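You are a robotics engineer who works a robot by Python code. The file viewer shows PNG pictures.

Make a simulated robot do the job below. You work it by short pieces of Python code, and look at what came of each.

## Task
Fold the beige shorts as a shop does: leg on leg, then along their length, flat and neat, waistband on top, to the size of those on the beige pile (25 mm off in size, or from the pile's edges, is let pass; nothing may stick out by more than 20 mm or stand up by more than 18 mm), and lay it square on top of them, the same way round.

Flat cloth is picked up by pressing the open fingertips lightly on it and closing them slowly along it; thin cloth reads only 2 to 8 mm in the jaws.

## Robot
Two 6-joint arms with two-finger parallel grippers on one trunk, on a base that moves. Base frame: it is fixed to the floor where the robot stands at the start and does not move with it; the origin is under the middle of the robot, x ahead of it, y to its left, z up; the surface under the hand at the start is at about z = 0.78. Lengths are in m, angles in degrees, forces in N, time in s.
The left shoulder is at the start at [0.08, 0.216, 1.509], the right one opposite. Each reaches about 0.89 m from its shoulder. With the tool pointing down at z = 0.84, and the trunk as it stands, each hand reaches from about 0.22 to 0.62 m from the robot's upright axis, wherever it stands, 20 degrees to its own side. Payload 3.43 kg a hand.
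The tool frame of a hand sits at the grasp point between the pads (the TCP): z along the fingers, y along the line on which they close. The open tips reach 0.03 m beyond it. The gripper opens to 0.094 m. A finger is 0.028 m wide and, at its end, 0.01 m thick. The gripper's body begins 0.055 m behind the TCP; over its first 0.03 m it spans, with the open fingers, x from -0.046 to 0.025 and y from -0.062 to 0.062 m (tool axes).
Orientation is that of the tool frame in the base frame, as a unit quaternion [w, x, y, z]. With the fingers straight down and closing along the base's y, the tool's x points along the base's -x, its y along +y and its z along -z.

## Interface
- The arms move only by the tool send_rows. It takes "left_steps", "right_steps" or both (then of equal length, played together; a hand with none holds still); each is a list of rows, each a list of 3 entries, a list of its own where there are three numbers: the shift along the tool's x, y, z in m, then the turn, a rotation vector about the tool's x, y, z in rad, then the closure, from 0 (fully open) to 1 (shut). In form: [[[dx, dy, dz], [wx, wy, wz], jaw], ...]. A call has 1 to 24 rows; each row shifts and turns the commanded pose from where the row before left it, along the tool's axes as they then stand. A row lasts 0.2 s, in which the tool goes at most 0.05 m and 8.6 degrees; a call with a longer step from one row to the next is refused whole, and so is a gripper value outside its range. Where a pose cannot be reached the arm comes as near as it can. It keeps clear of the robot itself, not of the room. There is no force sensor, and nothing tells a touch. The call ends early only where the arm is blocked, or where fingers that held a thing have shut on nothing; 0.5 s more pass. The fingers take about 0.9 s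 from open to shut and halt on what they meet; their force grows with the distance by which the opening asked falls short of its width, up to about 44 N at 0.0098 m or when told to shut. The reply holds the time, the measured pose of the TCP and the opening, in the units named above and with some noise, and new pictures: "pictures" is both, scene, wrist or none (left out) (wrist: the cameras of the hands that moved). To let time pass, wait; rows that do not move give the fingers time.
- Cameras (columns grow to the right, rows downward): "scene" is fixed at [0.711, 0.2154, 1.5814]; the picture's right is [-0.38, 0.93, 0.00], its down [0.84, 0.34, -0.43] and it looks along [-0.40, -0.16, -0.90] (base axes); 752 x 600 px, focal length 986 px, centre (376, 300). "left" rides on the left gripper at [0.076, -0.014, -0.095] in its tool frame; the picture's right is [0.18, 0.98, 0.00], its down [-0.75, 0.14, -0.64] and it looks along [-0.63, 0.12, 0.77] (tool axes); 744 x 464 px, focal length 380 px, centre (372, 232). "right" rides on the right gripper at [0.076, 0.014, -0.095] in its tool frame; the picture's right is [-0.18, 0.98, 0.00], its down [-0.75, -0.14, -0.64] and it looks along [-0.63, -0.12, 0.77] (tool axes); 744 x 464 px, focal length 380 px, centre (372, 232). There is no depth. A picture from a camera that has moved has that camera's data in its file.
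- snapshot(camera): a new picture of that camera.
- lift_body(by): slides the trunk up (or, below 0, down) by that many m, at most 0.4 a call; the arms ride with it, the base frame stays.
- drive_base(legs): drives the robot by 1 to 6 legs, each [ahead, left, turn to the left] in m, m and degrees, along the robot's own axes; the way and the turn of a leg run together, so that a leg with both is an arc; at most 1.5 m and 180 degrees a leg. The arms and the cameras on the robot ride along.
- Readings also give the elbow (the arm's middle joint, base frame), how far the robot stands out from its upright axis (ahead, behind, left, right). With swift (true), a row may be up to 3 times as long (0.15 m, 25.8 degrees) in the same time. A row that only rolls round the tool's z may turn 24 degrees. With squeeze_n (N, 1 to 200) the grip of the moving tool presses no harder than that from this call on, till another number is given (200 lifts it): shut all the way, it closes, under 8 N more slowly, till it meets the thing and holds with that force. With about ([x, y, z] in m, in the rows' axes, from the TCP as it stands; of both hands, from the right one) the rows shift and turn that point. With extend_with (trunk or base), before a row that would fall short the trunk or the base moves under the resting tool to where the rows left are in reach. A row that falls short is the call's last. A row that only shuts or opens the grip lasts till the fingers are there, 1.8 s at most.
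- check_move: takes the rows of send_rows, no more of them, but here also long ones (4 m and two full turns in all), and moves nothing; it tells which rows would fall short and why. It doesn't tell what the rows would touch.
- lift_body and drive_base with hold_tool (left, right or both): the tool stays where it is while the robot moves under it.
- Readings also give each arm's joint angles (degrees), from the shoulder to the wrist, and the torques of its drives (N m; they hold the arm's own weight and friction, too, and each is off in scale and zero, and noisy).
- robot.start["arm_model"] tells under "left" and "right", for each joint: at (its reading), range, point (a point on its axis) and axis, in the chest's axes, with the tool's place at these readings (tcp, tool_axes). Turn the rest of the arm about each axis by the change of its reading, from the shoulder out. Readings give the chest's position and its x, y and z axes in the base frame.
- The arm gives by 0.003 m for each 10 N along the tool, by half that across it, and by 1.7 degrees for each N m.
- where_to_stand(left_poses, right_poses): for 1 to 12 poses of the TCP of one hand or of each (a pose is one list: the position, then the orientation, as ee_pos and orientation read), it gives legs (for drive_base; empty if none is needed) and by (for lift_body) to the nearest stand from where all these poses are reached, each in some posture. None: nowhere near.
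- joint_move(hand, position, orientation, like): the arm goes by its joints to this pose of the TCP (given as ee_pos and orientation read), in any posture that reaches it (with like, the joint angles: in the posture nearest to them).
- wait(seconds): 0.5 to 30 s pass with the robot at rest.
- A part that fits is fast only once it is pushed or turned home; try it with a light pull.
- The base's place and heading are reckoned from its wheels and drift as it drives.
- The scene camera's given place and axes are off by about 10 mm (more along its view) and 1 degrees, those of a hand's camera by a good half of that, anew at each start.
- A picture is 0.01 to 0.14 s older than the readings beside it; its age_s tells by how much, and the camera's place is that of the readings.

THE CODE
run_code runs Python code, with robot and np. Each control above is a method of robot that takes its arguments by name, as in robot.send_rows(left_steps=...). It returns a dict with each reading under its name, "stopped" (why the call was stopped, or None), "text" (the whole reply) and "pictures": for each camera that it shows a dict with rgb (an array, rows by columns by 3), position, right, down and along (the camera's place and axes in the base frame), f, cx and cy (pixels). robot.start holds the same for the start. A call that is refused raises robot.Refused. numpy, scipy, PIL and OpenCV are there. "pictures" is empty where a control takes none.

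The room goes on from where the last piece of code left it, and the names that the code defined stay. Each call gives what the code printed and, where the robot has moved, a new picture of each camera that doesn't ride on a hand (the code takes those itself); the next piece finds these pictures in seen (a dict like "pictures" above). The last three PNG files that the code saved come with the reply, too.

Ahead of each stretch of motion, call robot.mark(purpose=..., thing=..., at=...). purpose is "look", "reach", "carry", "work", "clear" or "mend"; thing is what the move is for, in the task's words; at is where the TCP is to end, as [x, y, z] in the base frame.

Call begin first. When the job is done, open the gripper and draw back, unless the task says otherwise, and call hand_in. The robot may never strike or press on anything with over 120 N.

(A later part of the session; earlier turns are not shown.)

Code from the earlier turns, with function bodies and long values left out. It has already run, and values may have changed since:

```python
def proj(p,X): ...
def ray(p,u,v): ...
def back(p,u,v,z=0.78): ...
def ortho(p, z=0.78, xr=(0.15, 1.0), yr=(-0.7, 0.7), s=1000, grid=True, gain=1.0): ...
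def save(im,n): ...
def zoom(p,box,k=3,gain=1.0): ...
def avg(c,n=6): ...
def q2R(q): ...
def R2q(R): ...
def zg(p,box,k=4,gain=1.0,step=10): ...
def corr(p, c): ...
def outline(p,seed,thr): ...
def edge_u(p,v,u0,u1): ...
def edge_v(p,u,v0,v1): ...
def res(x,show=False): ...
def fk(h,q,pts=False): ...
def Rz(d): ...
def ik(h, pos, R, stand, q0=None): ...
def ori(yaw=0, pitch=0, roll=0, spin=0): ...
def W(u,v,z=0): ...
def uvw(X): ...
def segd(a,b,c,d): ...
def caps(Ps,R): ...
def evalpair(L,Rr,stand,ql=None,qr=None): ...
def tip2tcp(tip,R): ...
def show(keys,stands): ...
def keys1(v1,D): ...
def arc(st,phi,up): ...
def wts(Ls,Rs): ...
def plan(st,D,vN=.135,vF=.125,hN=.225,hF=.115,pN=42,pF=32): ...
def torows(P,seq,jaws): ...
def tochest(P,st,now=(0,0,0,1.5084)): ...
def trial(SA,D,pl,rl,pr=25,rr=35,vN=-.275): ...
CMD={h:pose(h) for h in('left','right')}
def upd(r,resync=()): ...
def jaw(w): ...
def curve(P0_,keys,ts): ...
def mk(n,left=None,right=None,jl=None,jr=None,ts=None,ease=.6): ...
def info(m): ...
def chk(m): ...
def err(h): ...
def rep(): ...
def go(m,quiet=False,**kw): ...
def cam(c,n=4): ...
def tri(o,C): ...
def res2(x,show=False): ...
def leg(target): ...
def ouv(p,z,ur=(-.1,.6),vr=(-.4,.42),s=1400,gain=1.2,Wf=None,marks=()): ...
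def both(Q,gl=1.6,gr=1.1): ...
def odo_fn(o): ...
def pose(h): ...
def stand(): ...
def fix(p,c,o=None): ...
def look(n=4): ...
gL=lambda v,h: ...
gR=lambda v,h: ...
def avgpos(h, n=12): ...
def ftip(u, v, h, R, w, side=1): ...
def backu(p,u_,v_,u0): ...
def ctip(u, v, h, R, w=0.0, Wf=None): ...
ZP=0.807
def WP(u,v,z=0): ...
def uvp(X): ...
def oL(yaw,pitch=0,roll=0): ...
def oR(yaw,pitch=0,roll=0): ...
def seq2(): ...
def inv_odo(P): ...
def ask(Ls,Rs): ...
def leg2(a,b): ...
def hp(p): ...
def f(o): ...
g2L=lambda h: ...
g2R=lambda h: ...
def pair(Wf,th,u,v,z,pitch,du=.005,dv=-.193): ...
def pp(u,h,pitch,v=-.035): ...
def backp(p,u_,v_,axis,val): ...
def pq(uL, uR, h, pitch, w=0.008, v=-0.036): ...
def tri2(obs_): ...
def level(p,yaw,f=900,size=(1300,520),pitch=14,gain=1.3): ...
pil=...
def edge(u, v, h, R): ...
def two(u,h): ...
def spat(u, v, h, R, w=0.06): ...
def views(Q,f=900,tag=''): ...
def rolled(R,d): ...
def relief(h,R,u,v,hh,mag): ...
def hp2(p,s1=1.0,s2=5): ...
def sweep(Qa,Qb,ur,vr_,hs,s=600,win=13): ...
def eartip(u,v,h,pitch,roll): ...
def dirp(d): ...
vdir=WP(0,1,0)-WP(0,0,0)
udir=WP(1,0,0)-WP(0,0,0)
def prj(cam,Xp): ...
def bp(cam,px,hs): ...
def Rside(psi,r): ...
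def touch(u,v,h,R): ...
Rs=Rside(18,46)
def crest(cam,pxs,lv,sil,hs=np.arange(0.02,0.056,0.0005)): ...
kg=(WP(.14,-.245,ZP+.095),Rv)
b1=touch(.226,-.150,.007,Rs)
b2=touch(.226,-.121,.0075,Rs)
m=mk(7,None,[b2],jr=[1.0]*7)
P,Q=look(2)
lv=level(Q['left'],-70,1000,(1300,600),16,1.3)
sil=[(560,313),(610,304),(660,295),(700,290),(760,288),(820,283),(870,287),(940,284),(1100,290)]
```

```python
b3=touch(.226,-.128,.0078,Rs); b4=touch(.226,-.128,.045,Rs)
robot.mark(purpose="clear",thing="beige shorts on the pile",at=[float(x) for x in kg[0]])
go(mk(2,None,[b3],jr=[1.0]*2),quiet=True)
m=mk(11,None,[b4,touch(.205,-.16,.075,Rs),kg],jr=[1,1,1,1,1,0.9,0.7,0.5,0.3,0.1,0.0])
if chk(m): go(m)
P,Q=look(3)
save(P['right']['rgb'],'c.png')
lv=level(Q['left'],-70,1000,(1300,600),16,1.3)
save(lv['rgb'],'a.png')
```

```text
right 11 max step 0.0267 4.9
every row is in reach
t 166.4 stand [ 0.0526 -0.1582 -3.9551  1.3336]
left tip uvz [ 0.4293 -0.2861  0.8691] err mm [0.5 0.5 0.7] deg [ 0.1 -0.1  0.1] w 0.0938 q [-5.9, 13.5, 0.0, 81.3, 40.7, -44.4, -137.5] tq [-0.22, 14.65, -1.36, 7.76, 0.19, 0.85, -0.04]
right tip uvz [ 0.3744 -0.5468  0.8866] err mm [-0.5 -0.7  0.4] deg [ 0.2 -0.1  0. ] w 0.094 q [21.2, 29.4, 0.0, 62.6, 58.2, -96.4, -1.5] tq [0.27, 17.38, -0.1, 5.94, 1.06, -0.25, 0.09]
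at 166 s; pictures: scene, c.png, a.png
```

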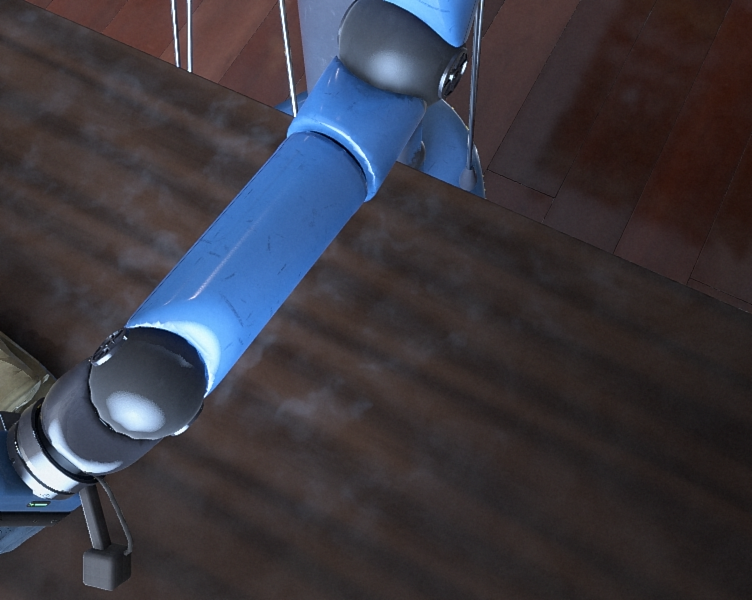

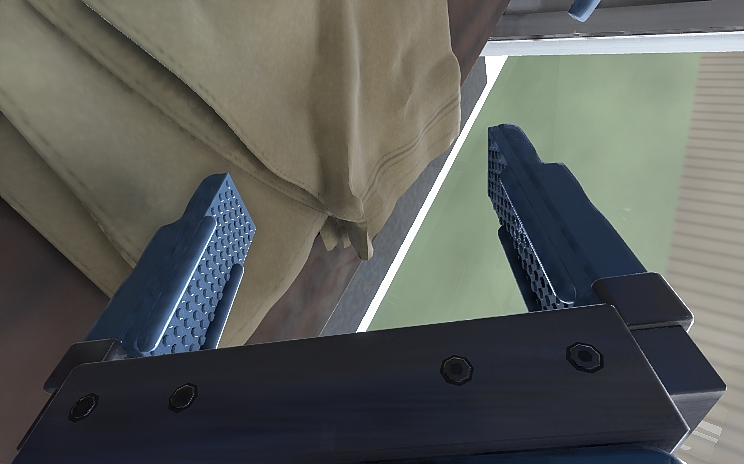

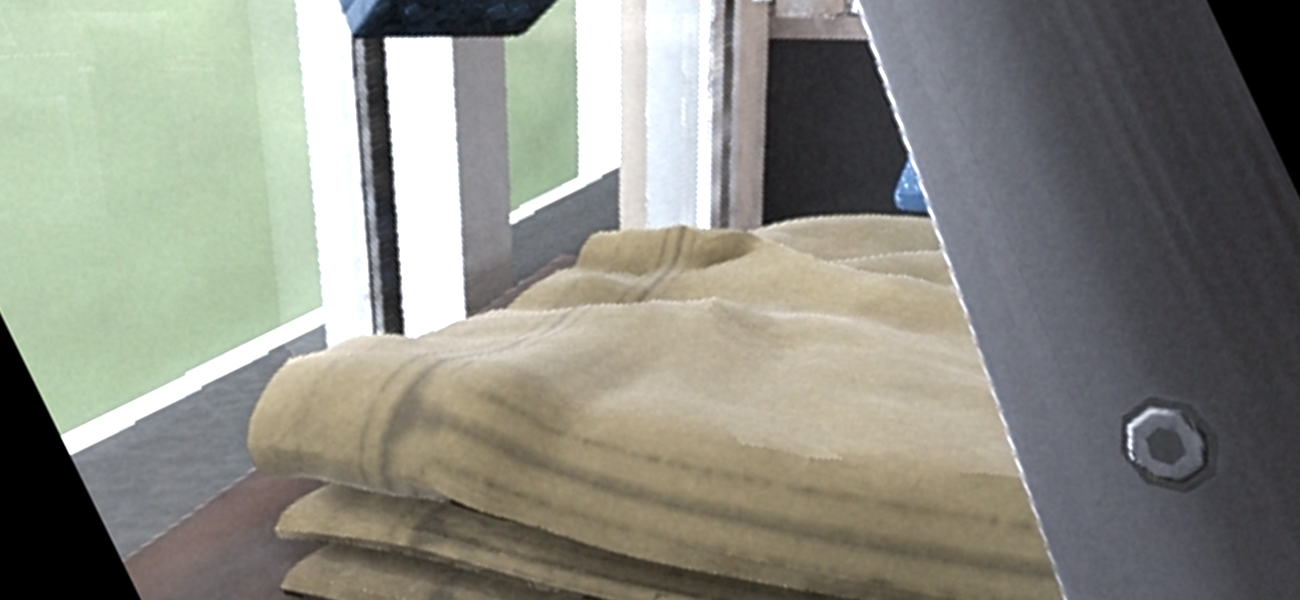

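```python
save(zg(Q['right'],(240,0,480,280),4,1.6,20),'a.png')
print('ear near',tri2([(lv,(682,226)),(Q['right'],(365,221))]),'ear far',tri2([(lv,(592,234)),(Q['right'],(369,258))]))
sil=[(690,268),(720,262),(750,252),(770,246),(800,254),(830,262),(870,272),(940,284),(1100,300)]
crest(Q['right'],[(350,5),(355,50),(358,90),(359,130),(362,170)],lv,sil)
print('band left far',tri2([(lv,(290,358)),(Q['right'],(459,135))]))
print('band left seam',tri2([(lv,(420,362)),(Q['right'],(458,98))]))
print('bump',tri2([(lv,(714,298)),(Q['right'],(403,105))]))
save(level(Q['left'],-70,1600,(1400,700),19,1.4)['rgb'],'b.png')
```

```text
ear near (array([ 0.2213, -0.1792,  0.0319]), array([2.4, 1.4])) ear far (array([ 0.2588, -0.1825,  0.0253]), array([2.5, 1.4]))
(350, 5) (np.float64(1.1000000000000227), [0.11, -0.133, 0.03], (999, 291))
(355, 50) (np.float64(0.2857142857142776), [0.13, -0.139, 0.03], (930, 282))
(358, 90) (np.float64(1.171428571428578), [0.148, -0.146, 0.03], (871, 271))
(359, 130) (np.float64(1.0), [0.168, -0.156, 0.03], (815, 259))
(362, 170) (np.float64(0.6666666666666572), [0.192, -0.163, 0.028], (749, 253))
band left far (array([ 0.2677, -0.0192,  0.028 ]), array([2.1, 0.5]))
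band left seam (array([ 0.2302, -0.0182,  0.0311]), array([6. , 1.5]))
bump (array([ 0.1858, -0.1017,  0.0285]), array([3.7, 1.6]))
at 166 s; pictures: a.png, b.png
```

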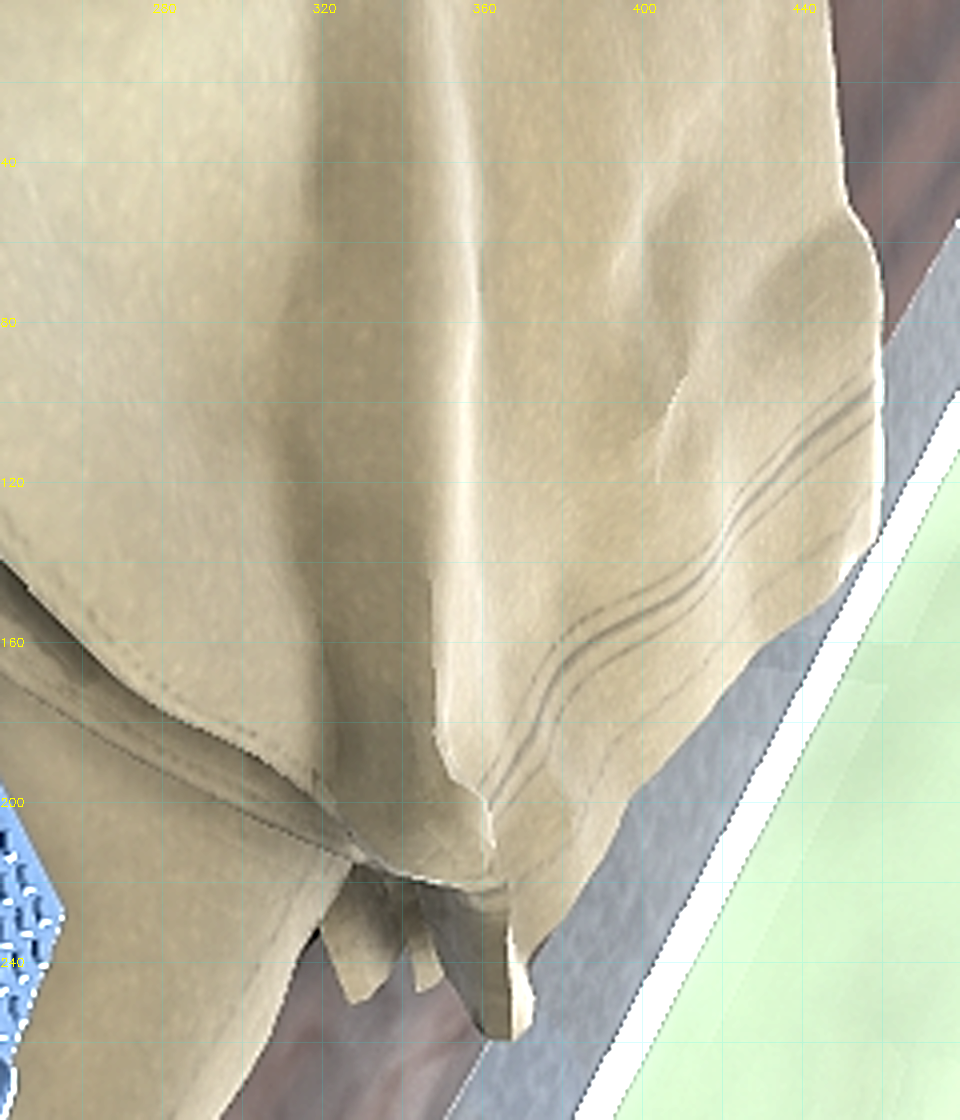

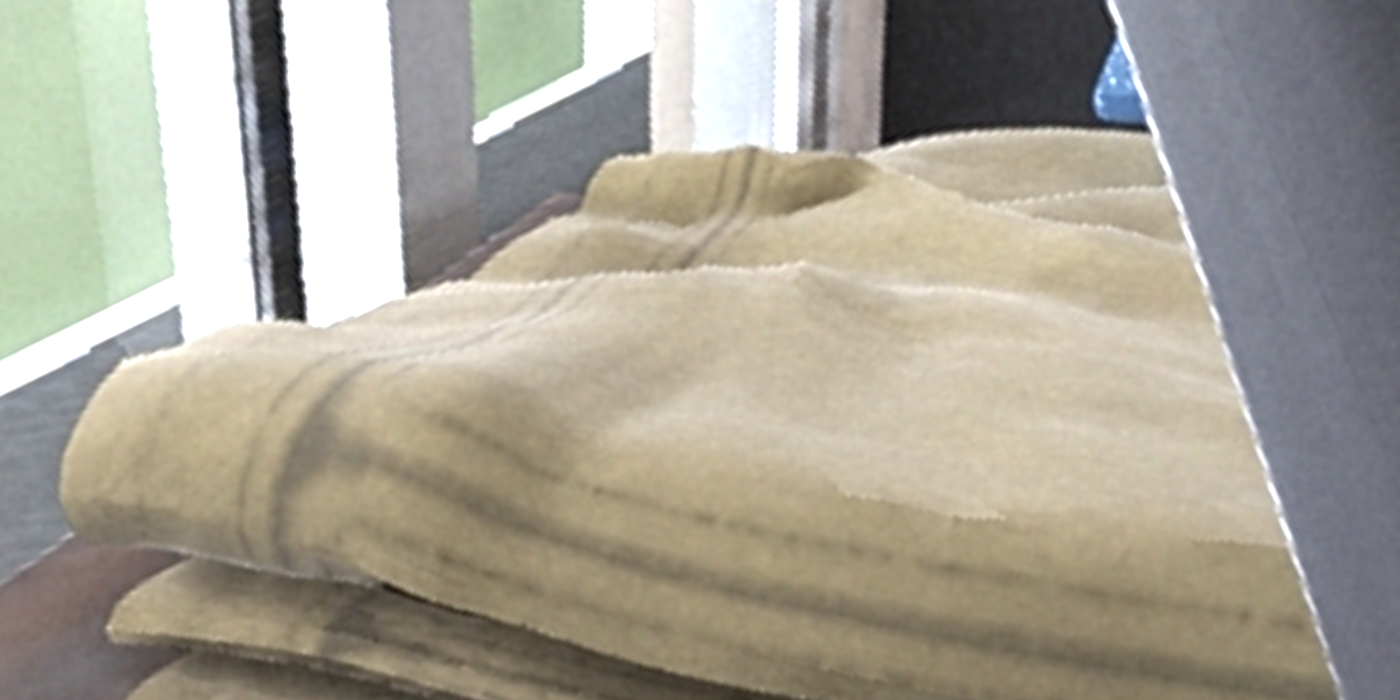

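```python
pl,Rl=CMD['left']
print(uvp(pl),[dirp(Rl[:,i]).round(2) for i in range(3)])
kl1=(pl+0.03*vdir-0.02*udir+np.array([0,0,0.04]),Rl)
kl2=(WP(.02,.15,ZP+.21),Rl)
kr2=(WP(.035,-.275,ZP+.27),Rside(8,30))
robot.mark(purpose="clear",thing="beige shorts on the pile",at=[float(x) for x in kr2[0]])
m=mk(12,[kl1,kl2],[kr2],jl=[0.0]*12,jr=[0.0]*12)
if chk(m): go(m)
P,Q=look(3)
save(P['right']['rgb'],'c.png')
im=ouv(Q['right'],ZP+0.012,(-0.06,0.32),(-0.36,0.06),2200,1.4,Wf=WP,marks=pil)
save(im,'b.png')
save(P['left']['rgb'],'a.png')
```

```text
[0.1462 0.0572 0.8825] [array([ 0.5 ,  0.87, -0.  ]), array([ 0.41, -0.23,  0.88]), array([ 0.76, -0.44, -0.47])]
left 12 max step 0.0314 0.0
right 12 max step 0.0222 3.0
right hand would fall short: row 7, 8, 9, 10, 11, 12 (row 7: joint 5 at its end (1 is at the shoulder); short by 0.013 m and 2.0 degrees; the last pose is in reach with the trunk moved by 0.15 m; with extend_with the robot looks for a place from which the rows are in reach)
at 166 s; pictures: scene, c.png, b.png, a.png
```

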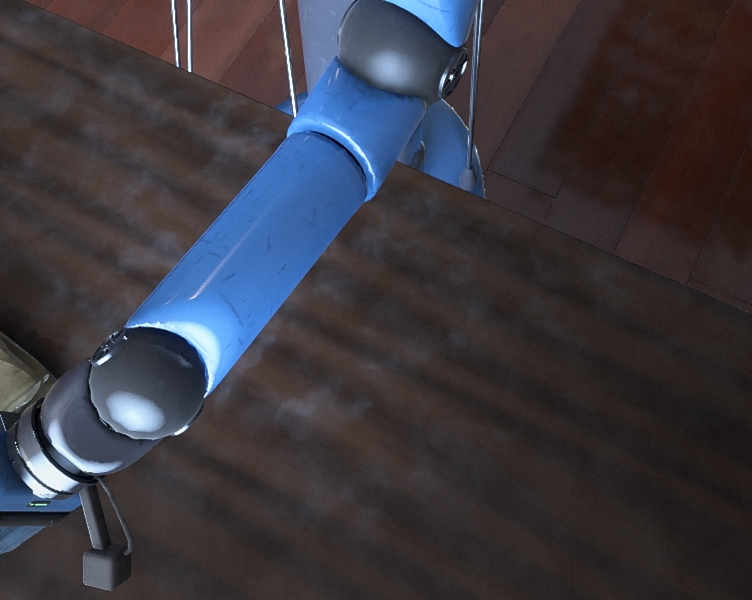

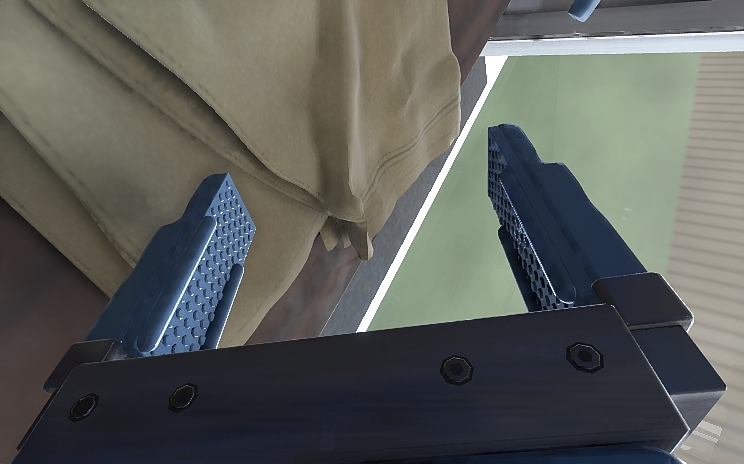

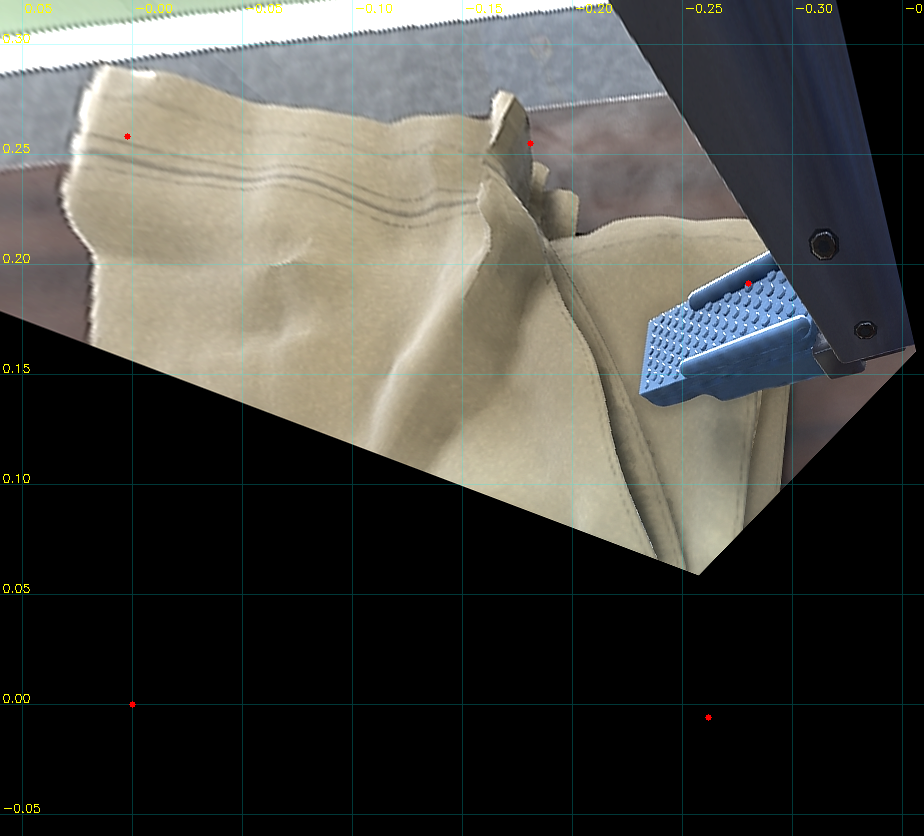

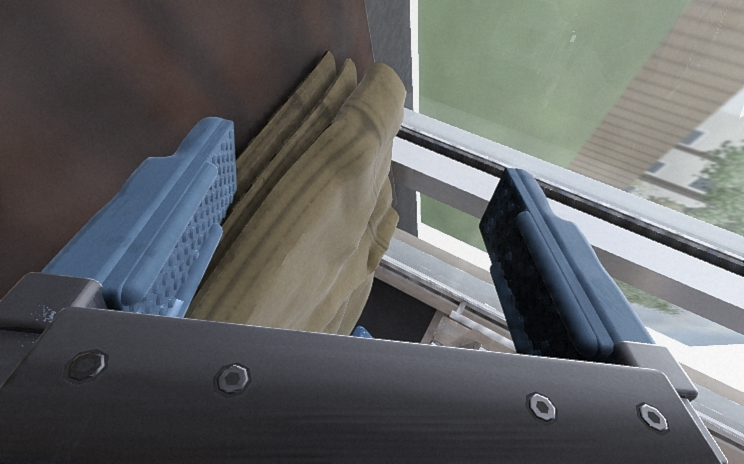

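```python
rep()
cands={}
for nm,(u_,v_,h_,pit,rol) in {'a':(.03,-.28,.20,14,42),'b':(.02,-.28,.22,22,42),'c':(.0,-.28,.22,26,40),'d':(.0,-.27,.25,30,38)}.items():
    Rr=eartip(0,0,0,pit,rol)[1]
    cands[nm]=(WP(u_,v_,ZP+h_),Rr)
    print(nm,[dirp(Rr[:,i]).round(2) for i in (0,2)])
    chk(mk(12,[kl1,kl2],[cands[nm]],jl=[0.0]*12,jr=[0.0]*12))
```

```text
t 166.4 stand [ 0.0526 -0.1582 -3.9551  1.3336]
left tip uvz [ 0.4293 -0.2861  0.8691] err mm [0.5 0.5 0.7] deg [ 0.1 -0.1  0.1] w 0.0938 q [-5.9, 13.5, 0.0, 81.3, 40.7, -44.4, -137.5] tq [-0.22, 14.65, -1.36, 7.76, 0.19, 0.85, -0.04]
right tip uvz [ 0.3744 -0.5468  0.8866] err mm [-0.5 -0.7  0.4] deg [ 0.2 -0.1  0. ] w 0.094 q [21.2, 29.4, 0.0, 62.6, 58.2, -96.4, -1.5] tq [0.27, 17.38, -0.1, 5.94, 1.06, -0.25, 0.09]
a [array([-0.97,  0.16, -0.18]), array([ 0.24,  0.65, -0.72])]
left 12 max step 0.0314 0.0
right 12 max step 0.0168 2.0
every row is in reach
b [array([-0.93,  0.25, -0.28]), array([ 0.37,  0.62, -0.69])]
left 12 max step 0.0314 0.0
right 12 max step 0.019 2.5
every row is in reach
c [array([-0.9 ,  0.28, -0.34]), array([ 0.44,  0.58, -0.69])]
left 12 max step 0.0314 0.0
right 12 max step 0.0206 2.9
every row is in reach
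d [array([-0.87,  0.31, -0.39]), array([ 0.5 ,  0.53, -0.68])]
left 12 max step 0.0314 0.0
right 12 max step 0.0226 3.4
every row is in reach
at 166 s; pictures: scene
```

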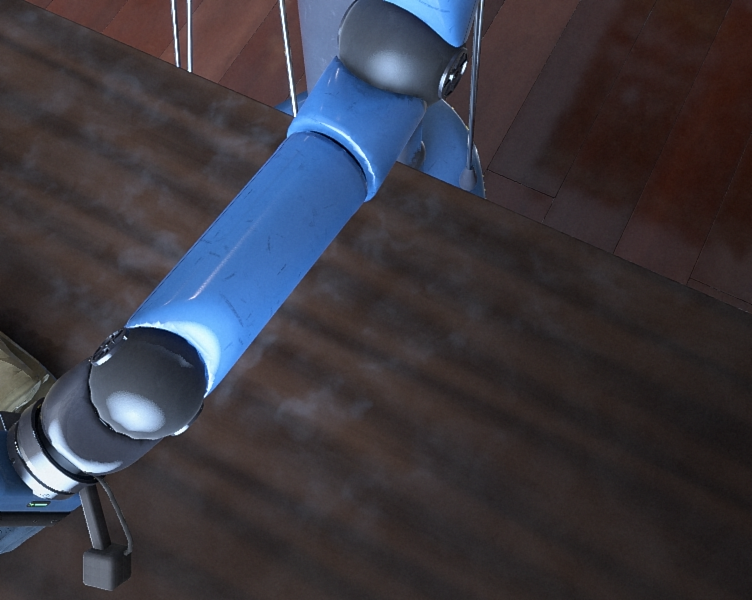

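```python
kr2=(WP(-.005,-.28,ZP+.20),eartip(0,0,0,14,42)[1])
m=mk(12,[kl1,kl2],[kr2],jl=[0.0]*12,jr=[0.0]*12)
if not chk(m):
    kr2=cands['a']; m=mk(12,[kl1,kl2],[kr2],jl=[0.0]*12,jr=[0.0]*12)
robot.mark(purpose="clear",thing="beige shorts on the pile",at=[float(x) for x in kr2[0]])
go(m)
P,Q=look(3)
save(P['right']['rgb'],'c.png')
im=ouv(Q['right'],ZP+0.012,(-0.06,0.32),(-0.36,0.06),2200,1.4,Wf=WP,marks=pil)
save(im,'b.png')
save(P['left']['rgb'],'a.png')
```

```text
left 12 max step 0.0314 0.0
right 12 max step 0.0196 2.0
right hand would fall short: row 12 (row 12: joint 5 at its end (1 is at the shoulder); short by 0.01 m and 1.0 degrees; the last pose is in reach with the trunk moved by 0.05 m; with extend_with the robot looks for a place from which the rows are in reach)
t 169.2 stand [ 0.0526 -0.1582 -3.9551  1.3336]
left tip uvz [ 0.3129 -0.1806  1.0036] err mm [-0.4  0.2  0.7] deg [ 0.1 -0.1  0.1] w 0.0938 q [10.9, 0.9, 0.0, 122.1, 42.4, -76.0, -129.9] tq [-0.27, 10.11, -1.63, 6.46, 0.41, 0.93, -0.08]
right tip uvz [ 0.2641 -0.5758  0.9853] err mm [-0.8 -0.6 -0.1] deg [ 0.  -0.2 -0. ] w 0.094 q [25.4, 13.8, 0.0, 113.6, 49.8, -114.5, 14.1] tq [0.83, 12.57, 0.04, 5.12, 0.84, 0.2, 0.08]
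at 169 s; pictures: scene, c.png, b.png, a.png
```

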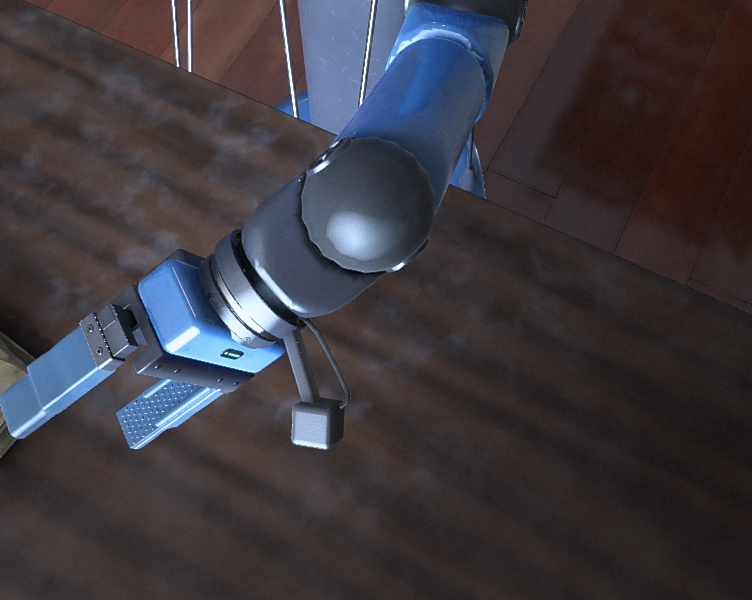

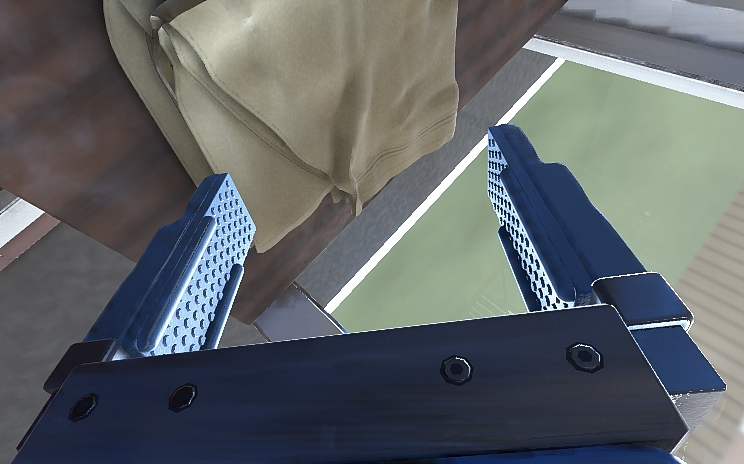

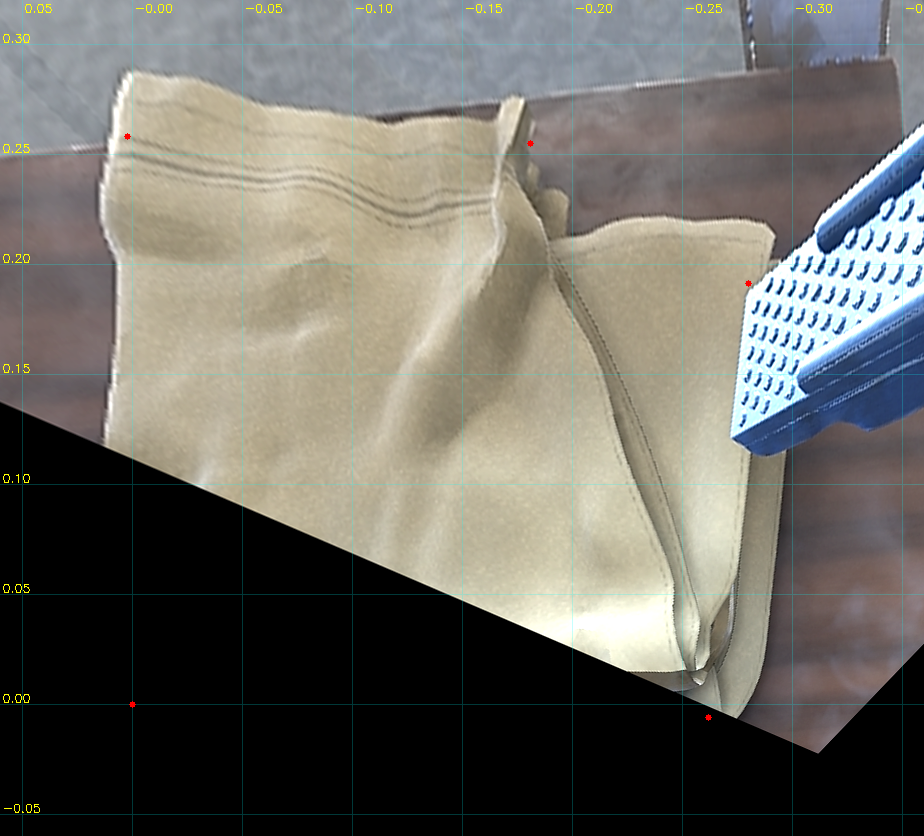

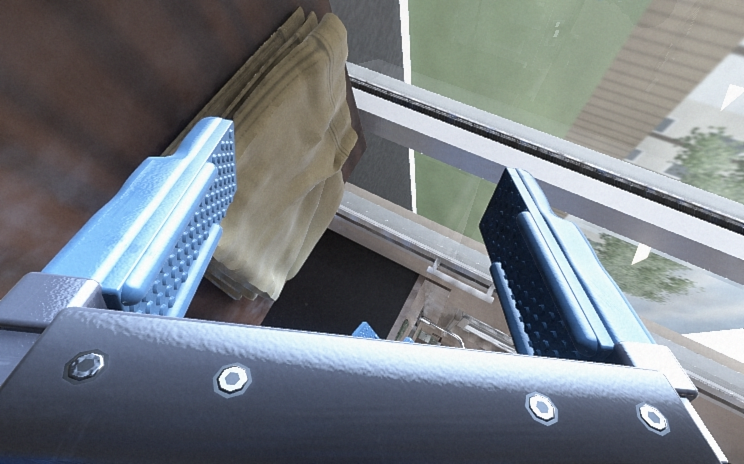

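```python
save(zg(Q['left'],(170,0,390,310),4,1.4,20),'a.png')
save(zg(Q['right'],(90,0,470,260),3,1.2,20),'b.png')
im=ouv(Q['left'],ZP+0.022,(-0.06,0.32),(-0.36,0.06),2200,1.5,Wf=WP,marks=pil)
save(im,'c.png')
```

```text
at 169 s; pictures: a.png, b.png, c.png
```

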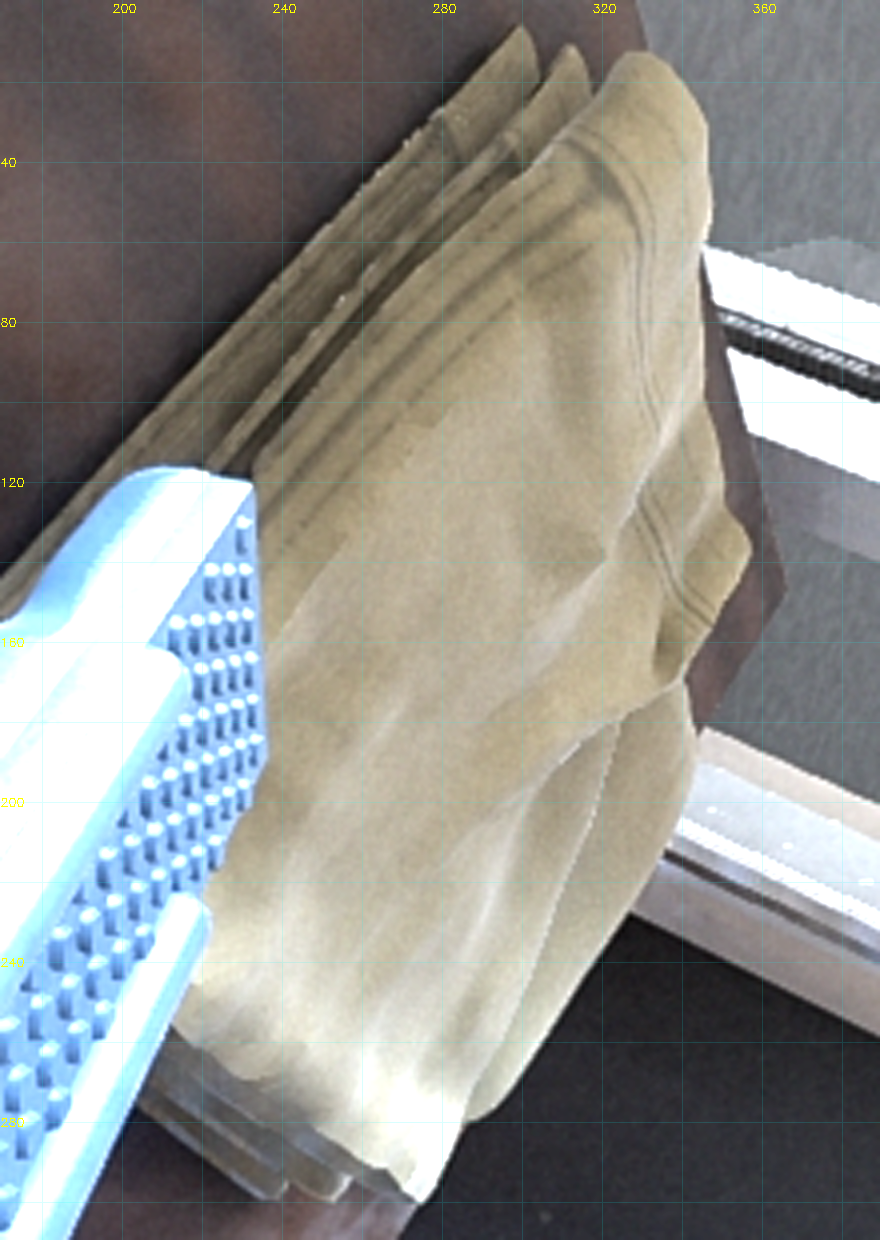

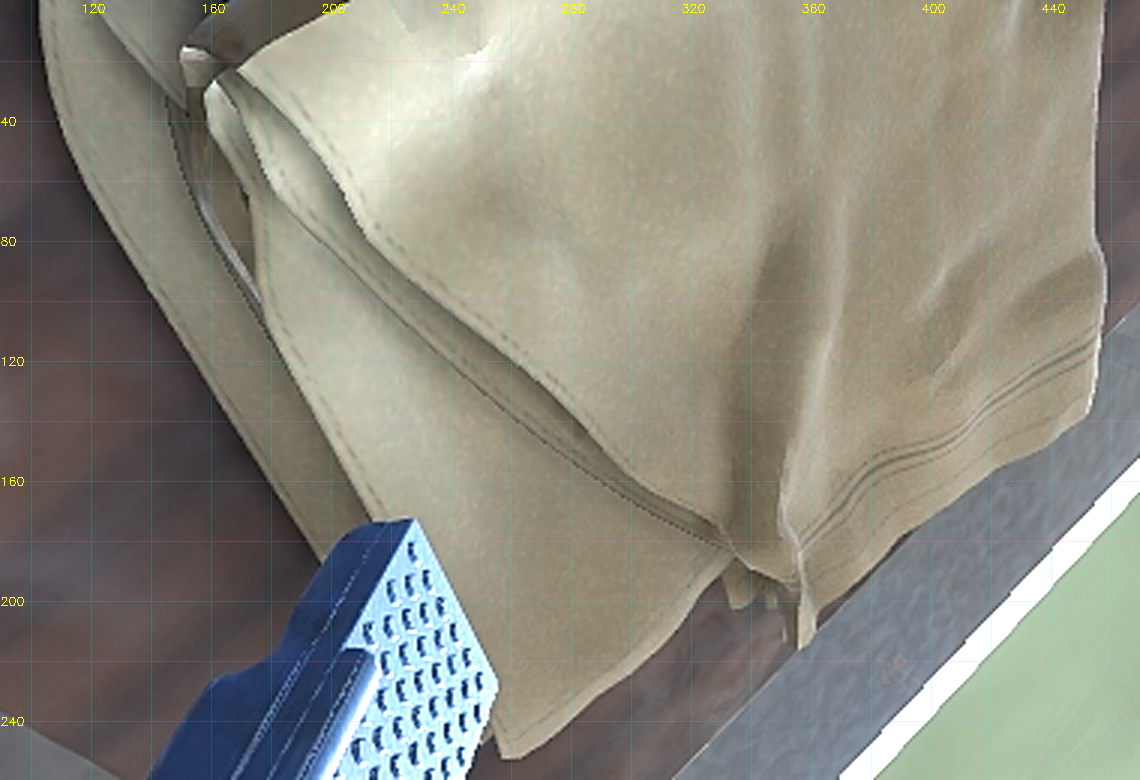

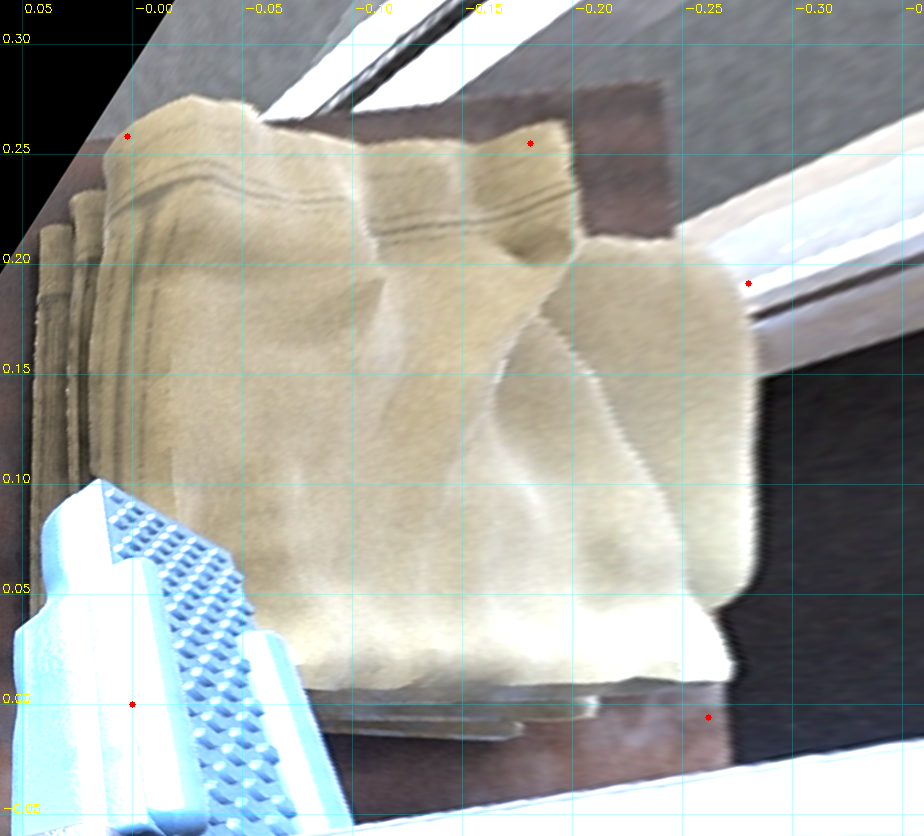

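```python
for nm,a_,b_ in [('fold right top',(276,298),(169,22)),('band far left',(344,25),(452,136)),('band end far',(357,137),(357,215)),('band end seam',(347,155),(356,193)),('bump',(321,140),(401,127))]:
    print(nm,tri2([(Q['left'],a_),(Q['right'],b_)]))
print('hem corner',bp(Q['right'],(259,252),(0.005,0.012)))
print('left edge',[bp(Q['left'],p_,(0.008,)) for p_ in [(233,115),(265,75),(300,42),(325,15)]])
print('pile top item left edge',[bp(Q['left'],p_,(-0.005,)) for p_ in [(221,115),(260,66),(295,33),(311,10)]])
print('near edge',[bp(Q['left'],p_,(0.02,0.03)) for p_ in [(213,257),(232,270),(255,287),(274,299)]])
print(pil)
rep()
```

```text
fold right top (array([ 0.0122, -0.2551,  0.0274]), array([1.1, 3.4]))
band far left (array([ 0.269 , -0.0134,  0.0246]), array([1.1, 0.9]))
band end far (array([ 0.2578, -0.1831,  0.0258]), array([0.6, 0.7]))
band end seam (array([ 0.2218, -0.1784,  0.0307]), array([0.8, 1.1]))
bump (array([ 0.1865, -0.1037,  0.0298]), array([0.8, 0.9]))
hem corner [[0.222, -0.29, 0.005], [0.215, -0.29, 0.012]]
left edge [[[0.113, 0.004, 0.008]], [[0.163, 0.006, 0.008]], [[0.218, -0.001, 0.008]], [[0.264, -0.003, 0.008]]]
pile top item left edge [[[0.11, 0.001, -0.005]], [[0.172, 0.004, -0.005]], [[0.228, -0.002, -0.005]], [[0.259, 0.001, -0.005]]]
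near edge [[[0.007, -0.084, 0.02], [0.006, -0.068, 0.03]], [[0.008, -0.128, 0.02], [0.007, -0.11, 0.03]], [[0.009, -0.197, 0.02], [0.008, -0.177, 0.03]], [[0.012, -0.27, 0.02], [0.011, -0.246, 0.03]]]
[(0, 0), (0.258, 0.002), (0.255, -0.181), (-0.006, -0.262), (0.191, -0.28)]
t 169.2 stand [ 0.0526 -0.1582 -3.9551  1.3336]
left tip uvz [ 0.3129 -0.1806  1.0036] err mm [-0.4  0.2  0.7] deg [ 0.1 -0.1  0.1] w 0.0938 q [10.9, 0.9, 0.0, 122.1, 42.4, -76.0, -129.9] tq [-0.27, 10.11, -1.63, 6.46, 0.41, 0.93, -0.08]
right tip uvz [ 0.2641 -0.5758  0.9853] err mm [-0.8 -0.6 -0.1] deg [ 0.  -0.2 -0. ] w 0.094 q [25.4, 13.8, 0.0, 113.6, 49.8, -114.5, 14.1] tq [0.83, 12.57, 0.04, 5.12, 0.84, 0.2, 0.08]
at 169 s; pictures: none, as the robot has not moved
```

Request:
hand_in()

```text
Handed in.
```

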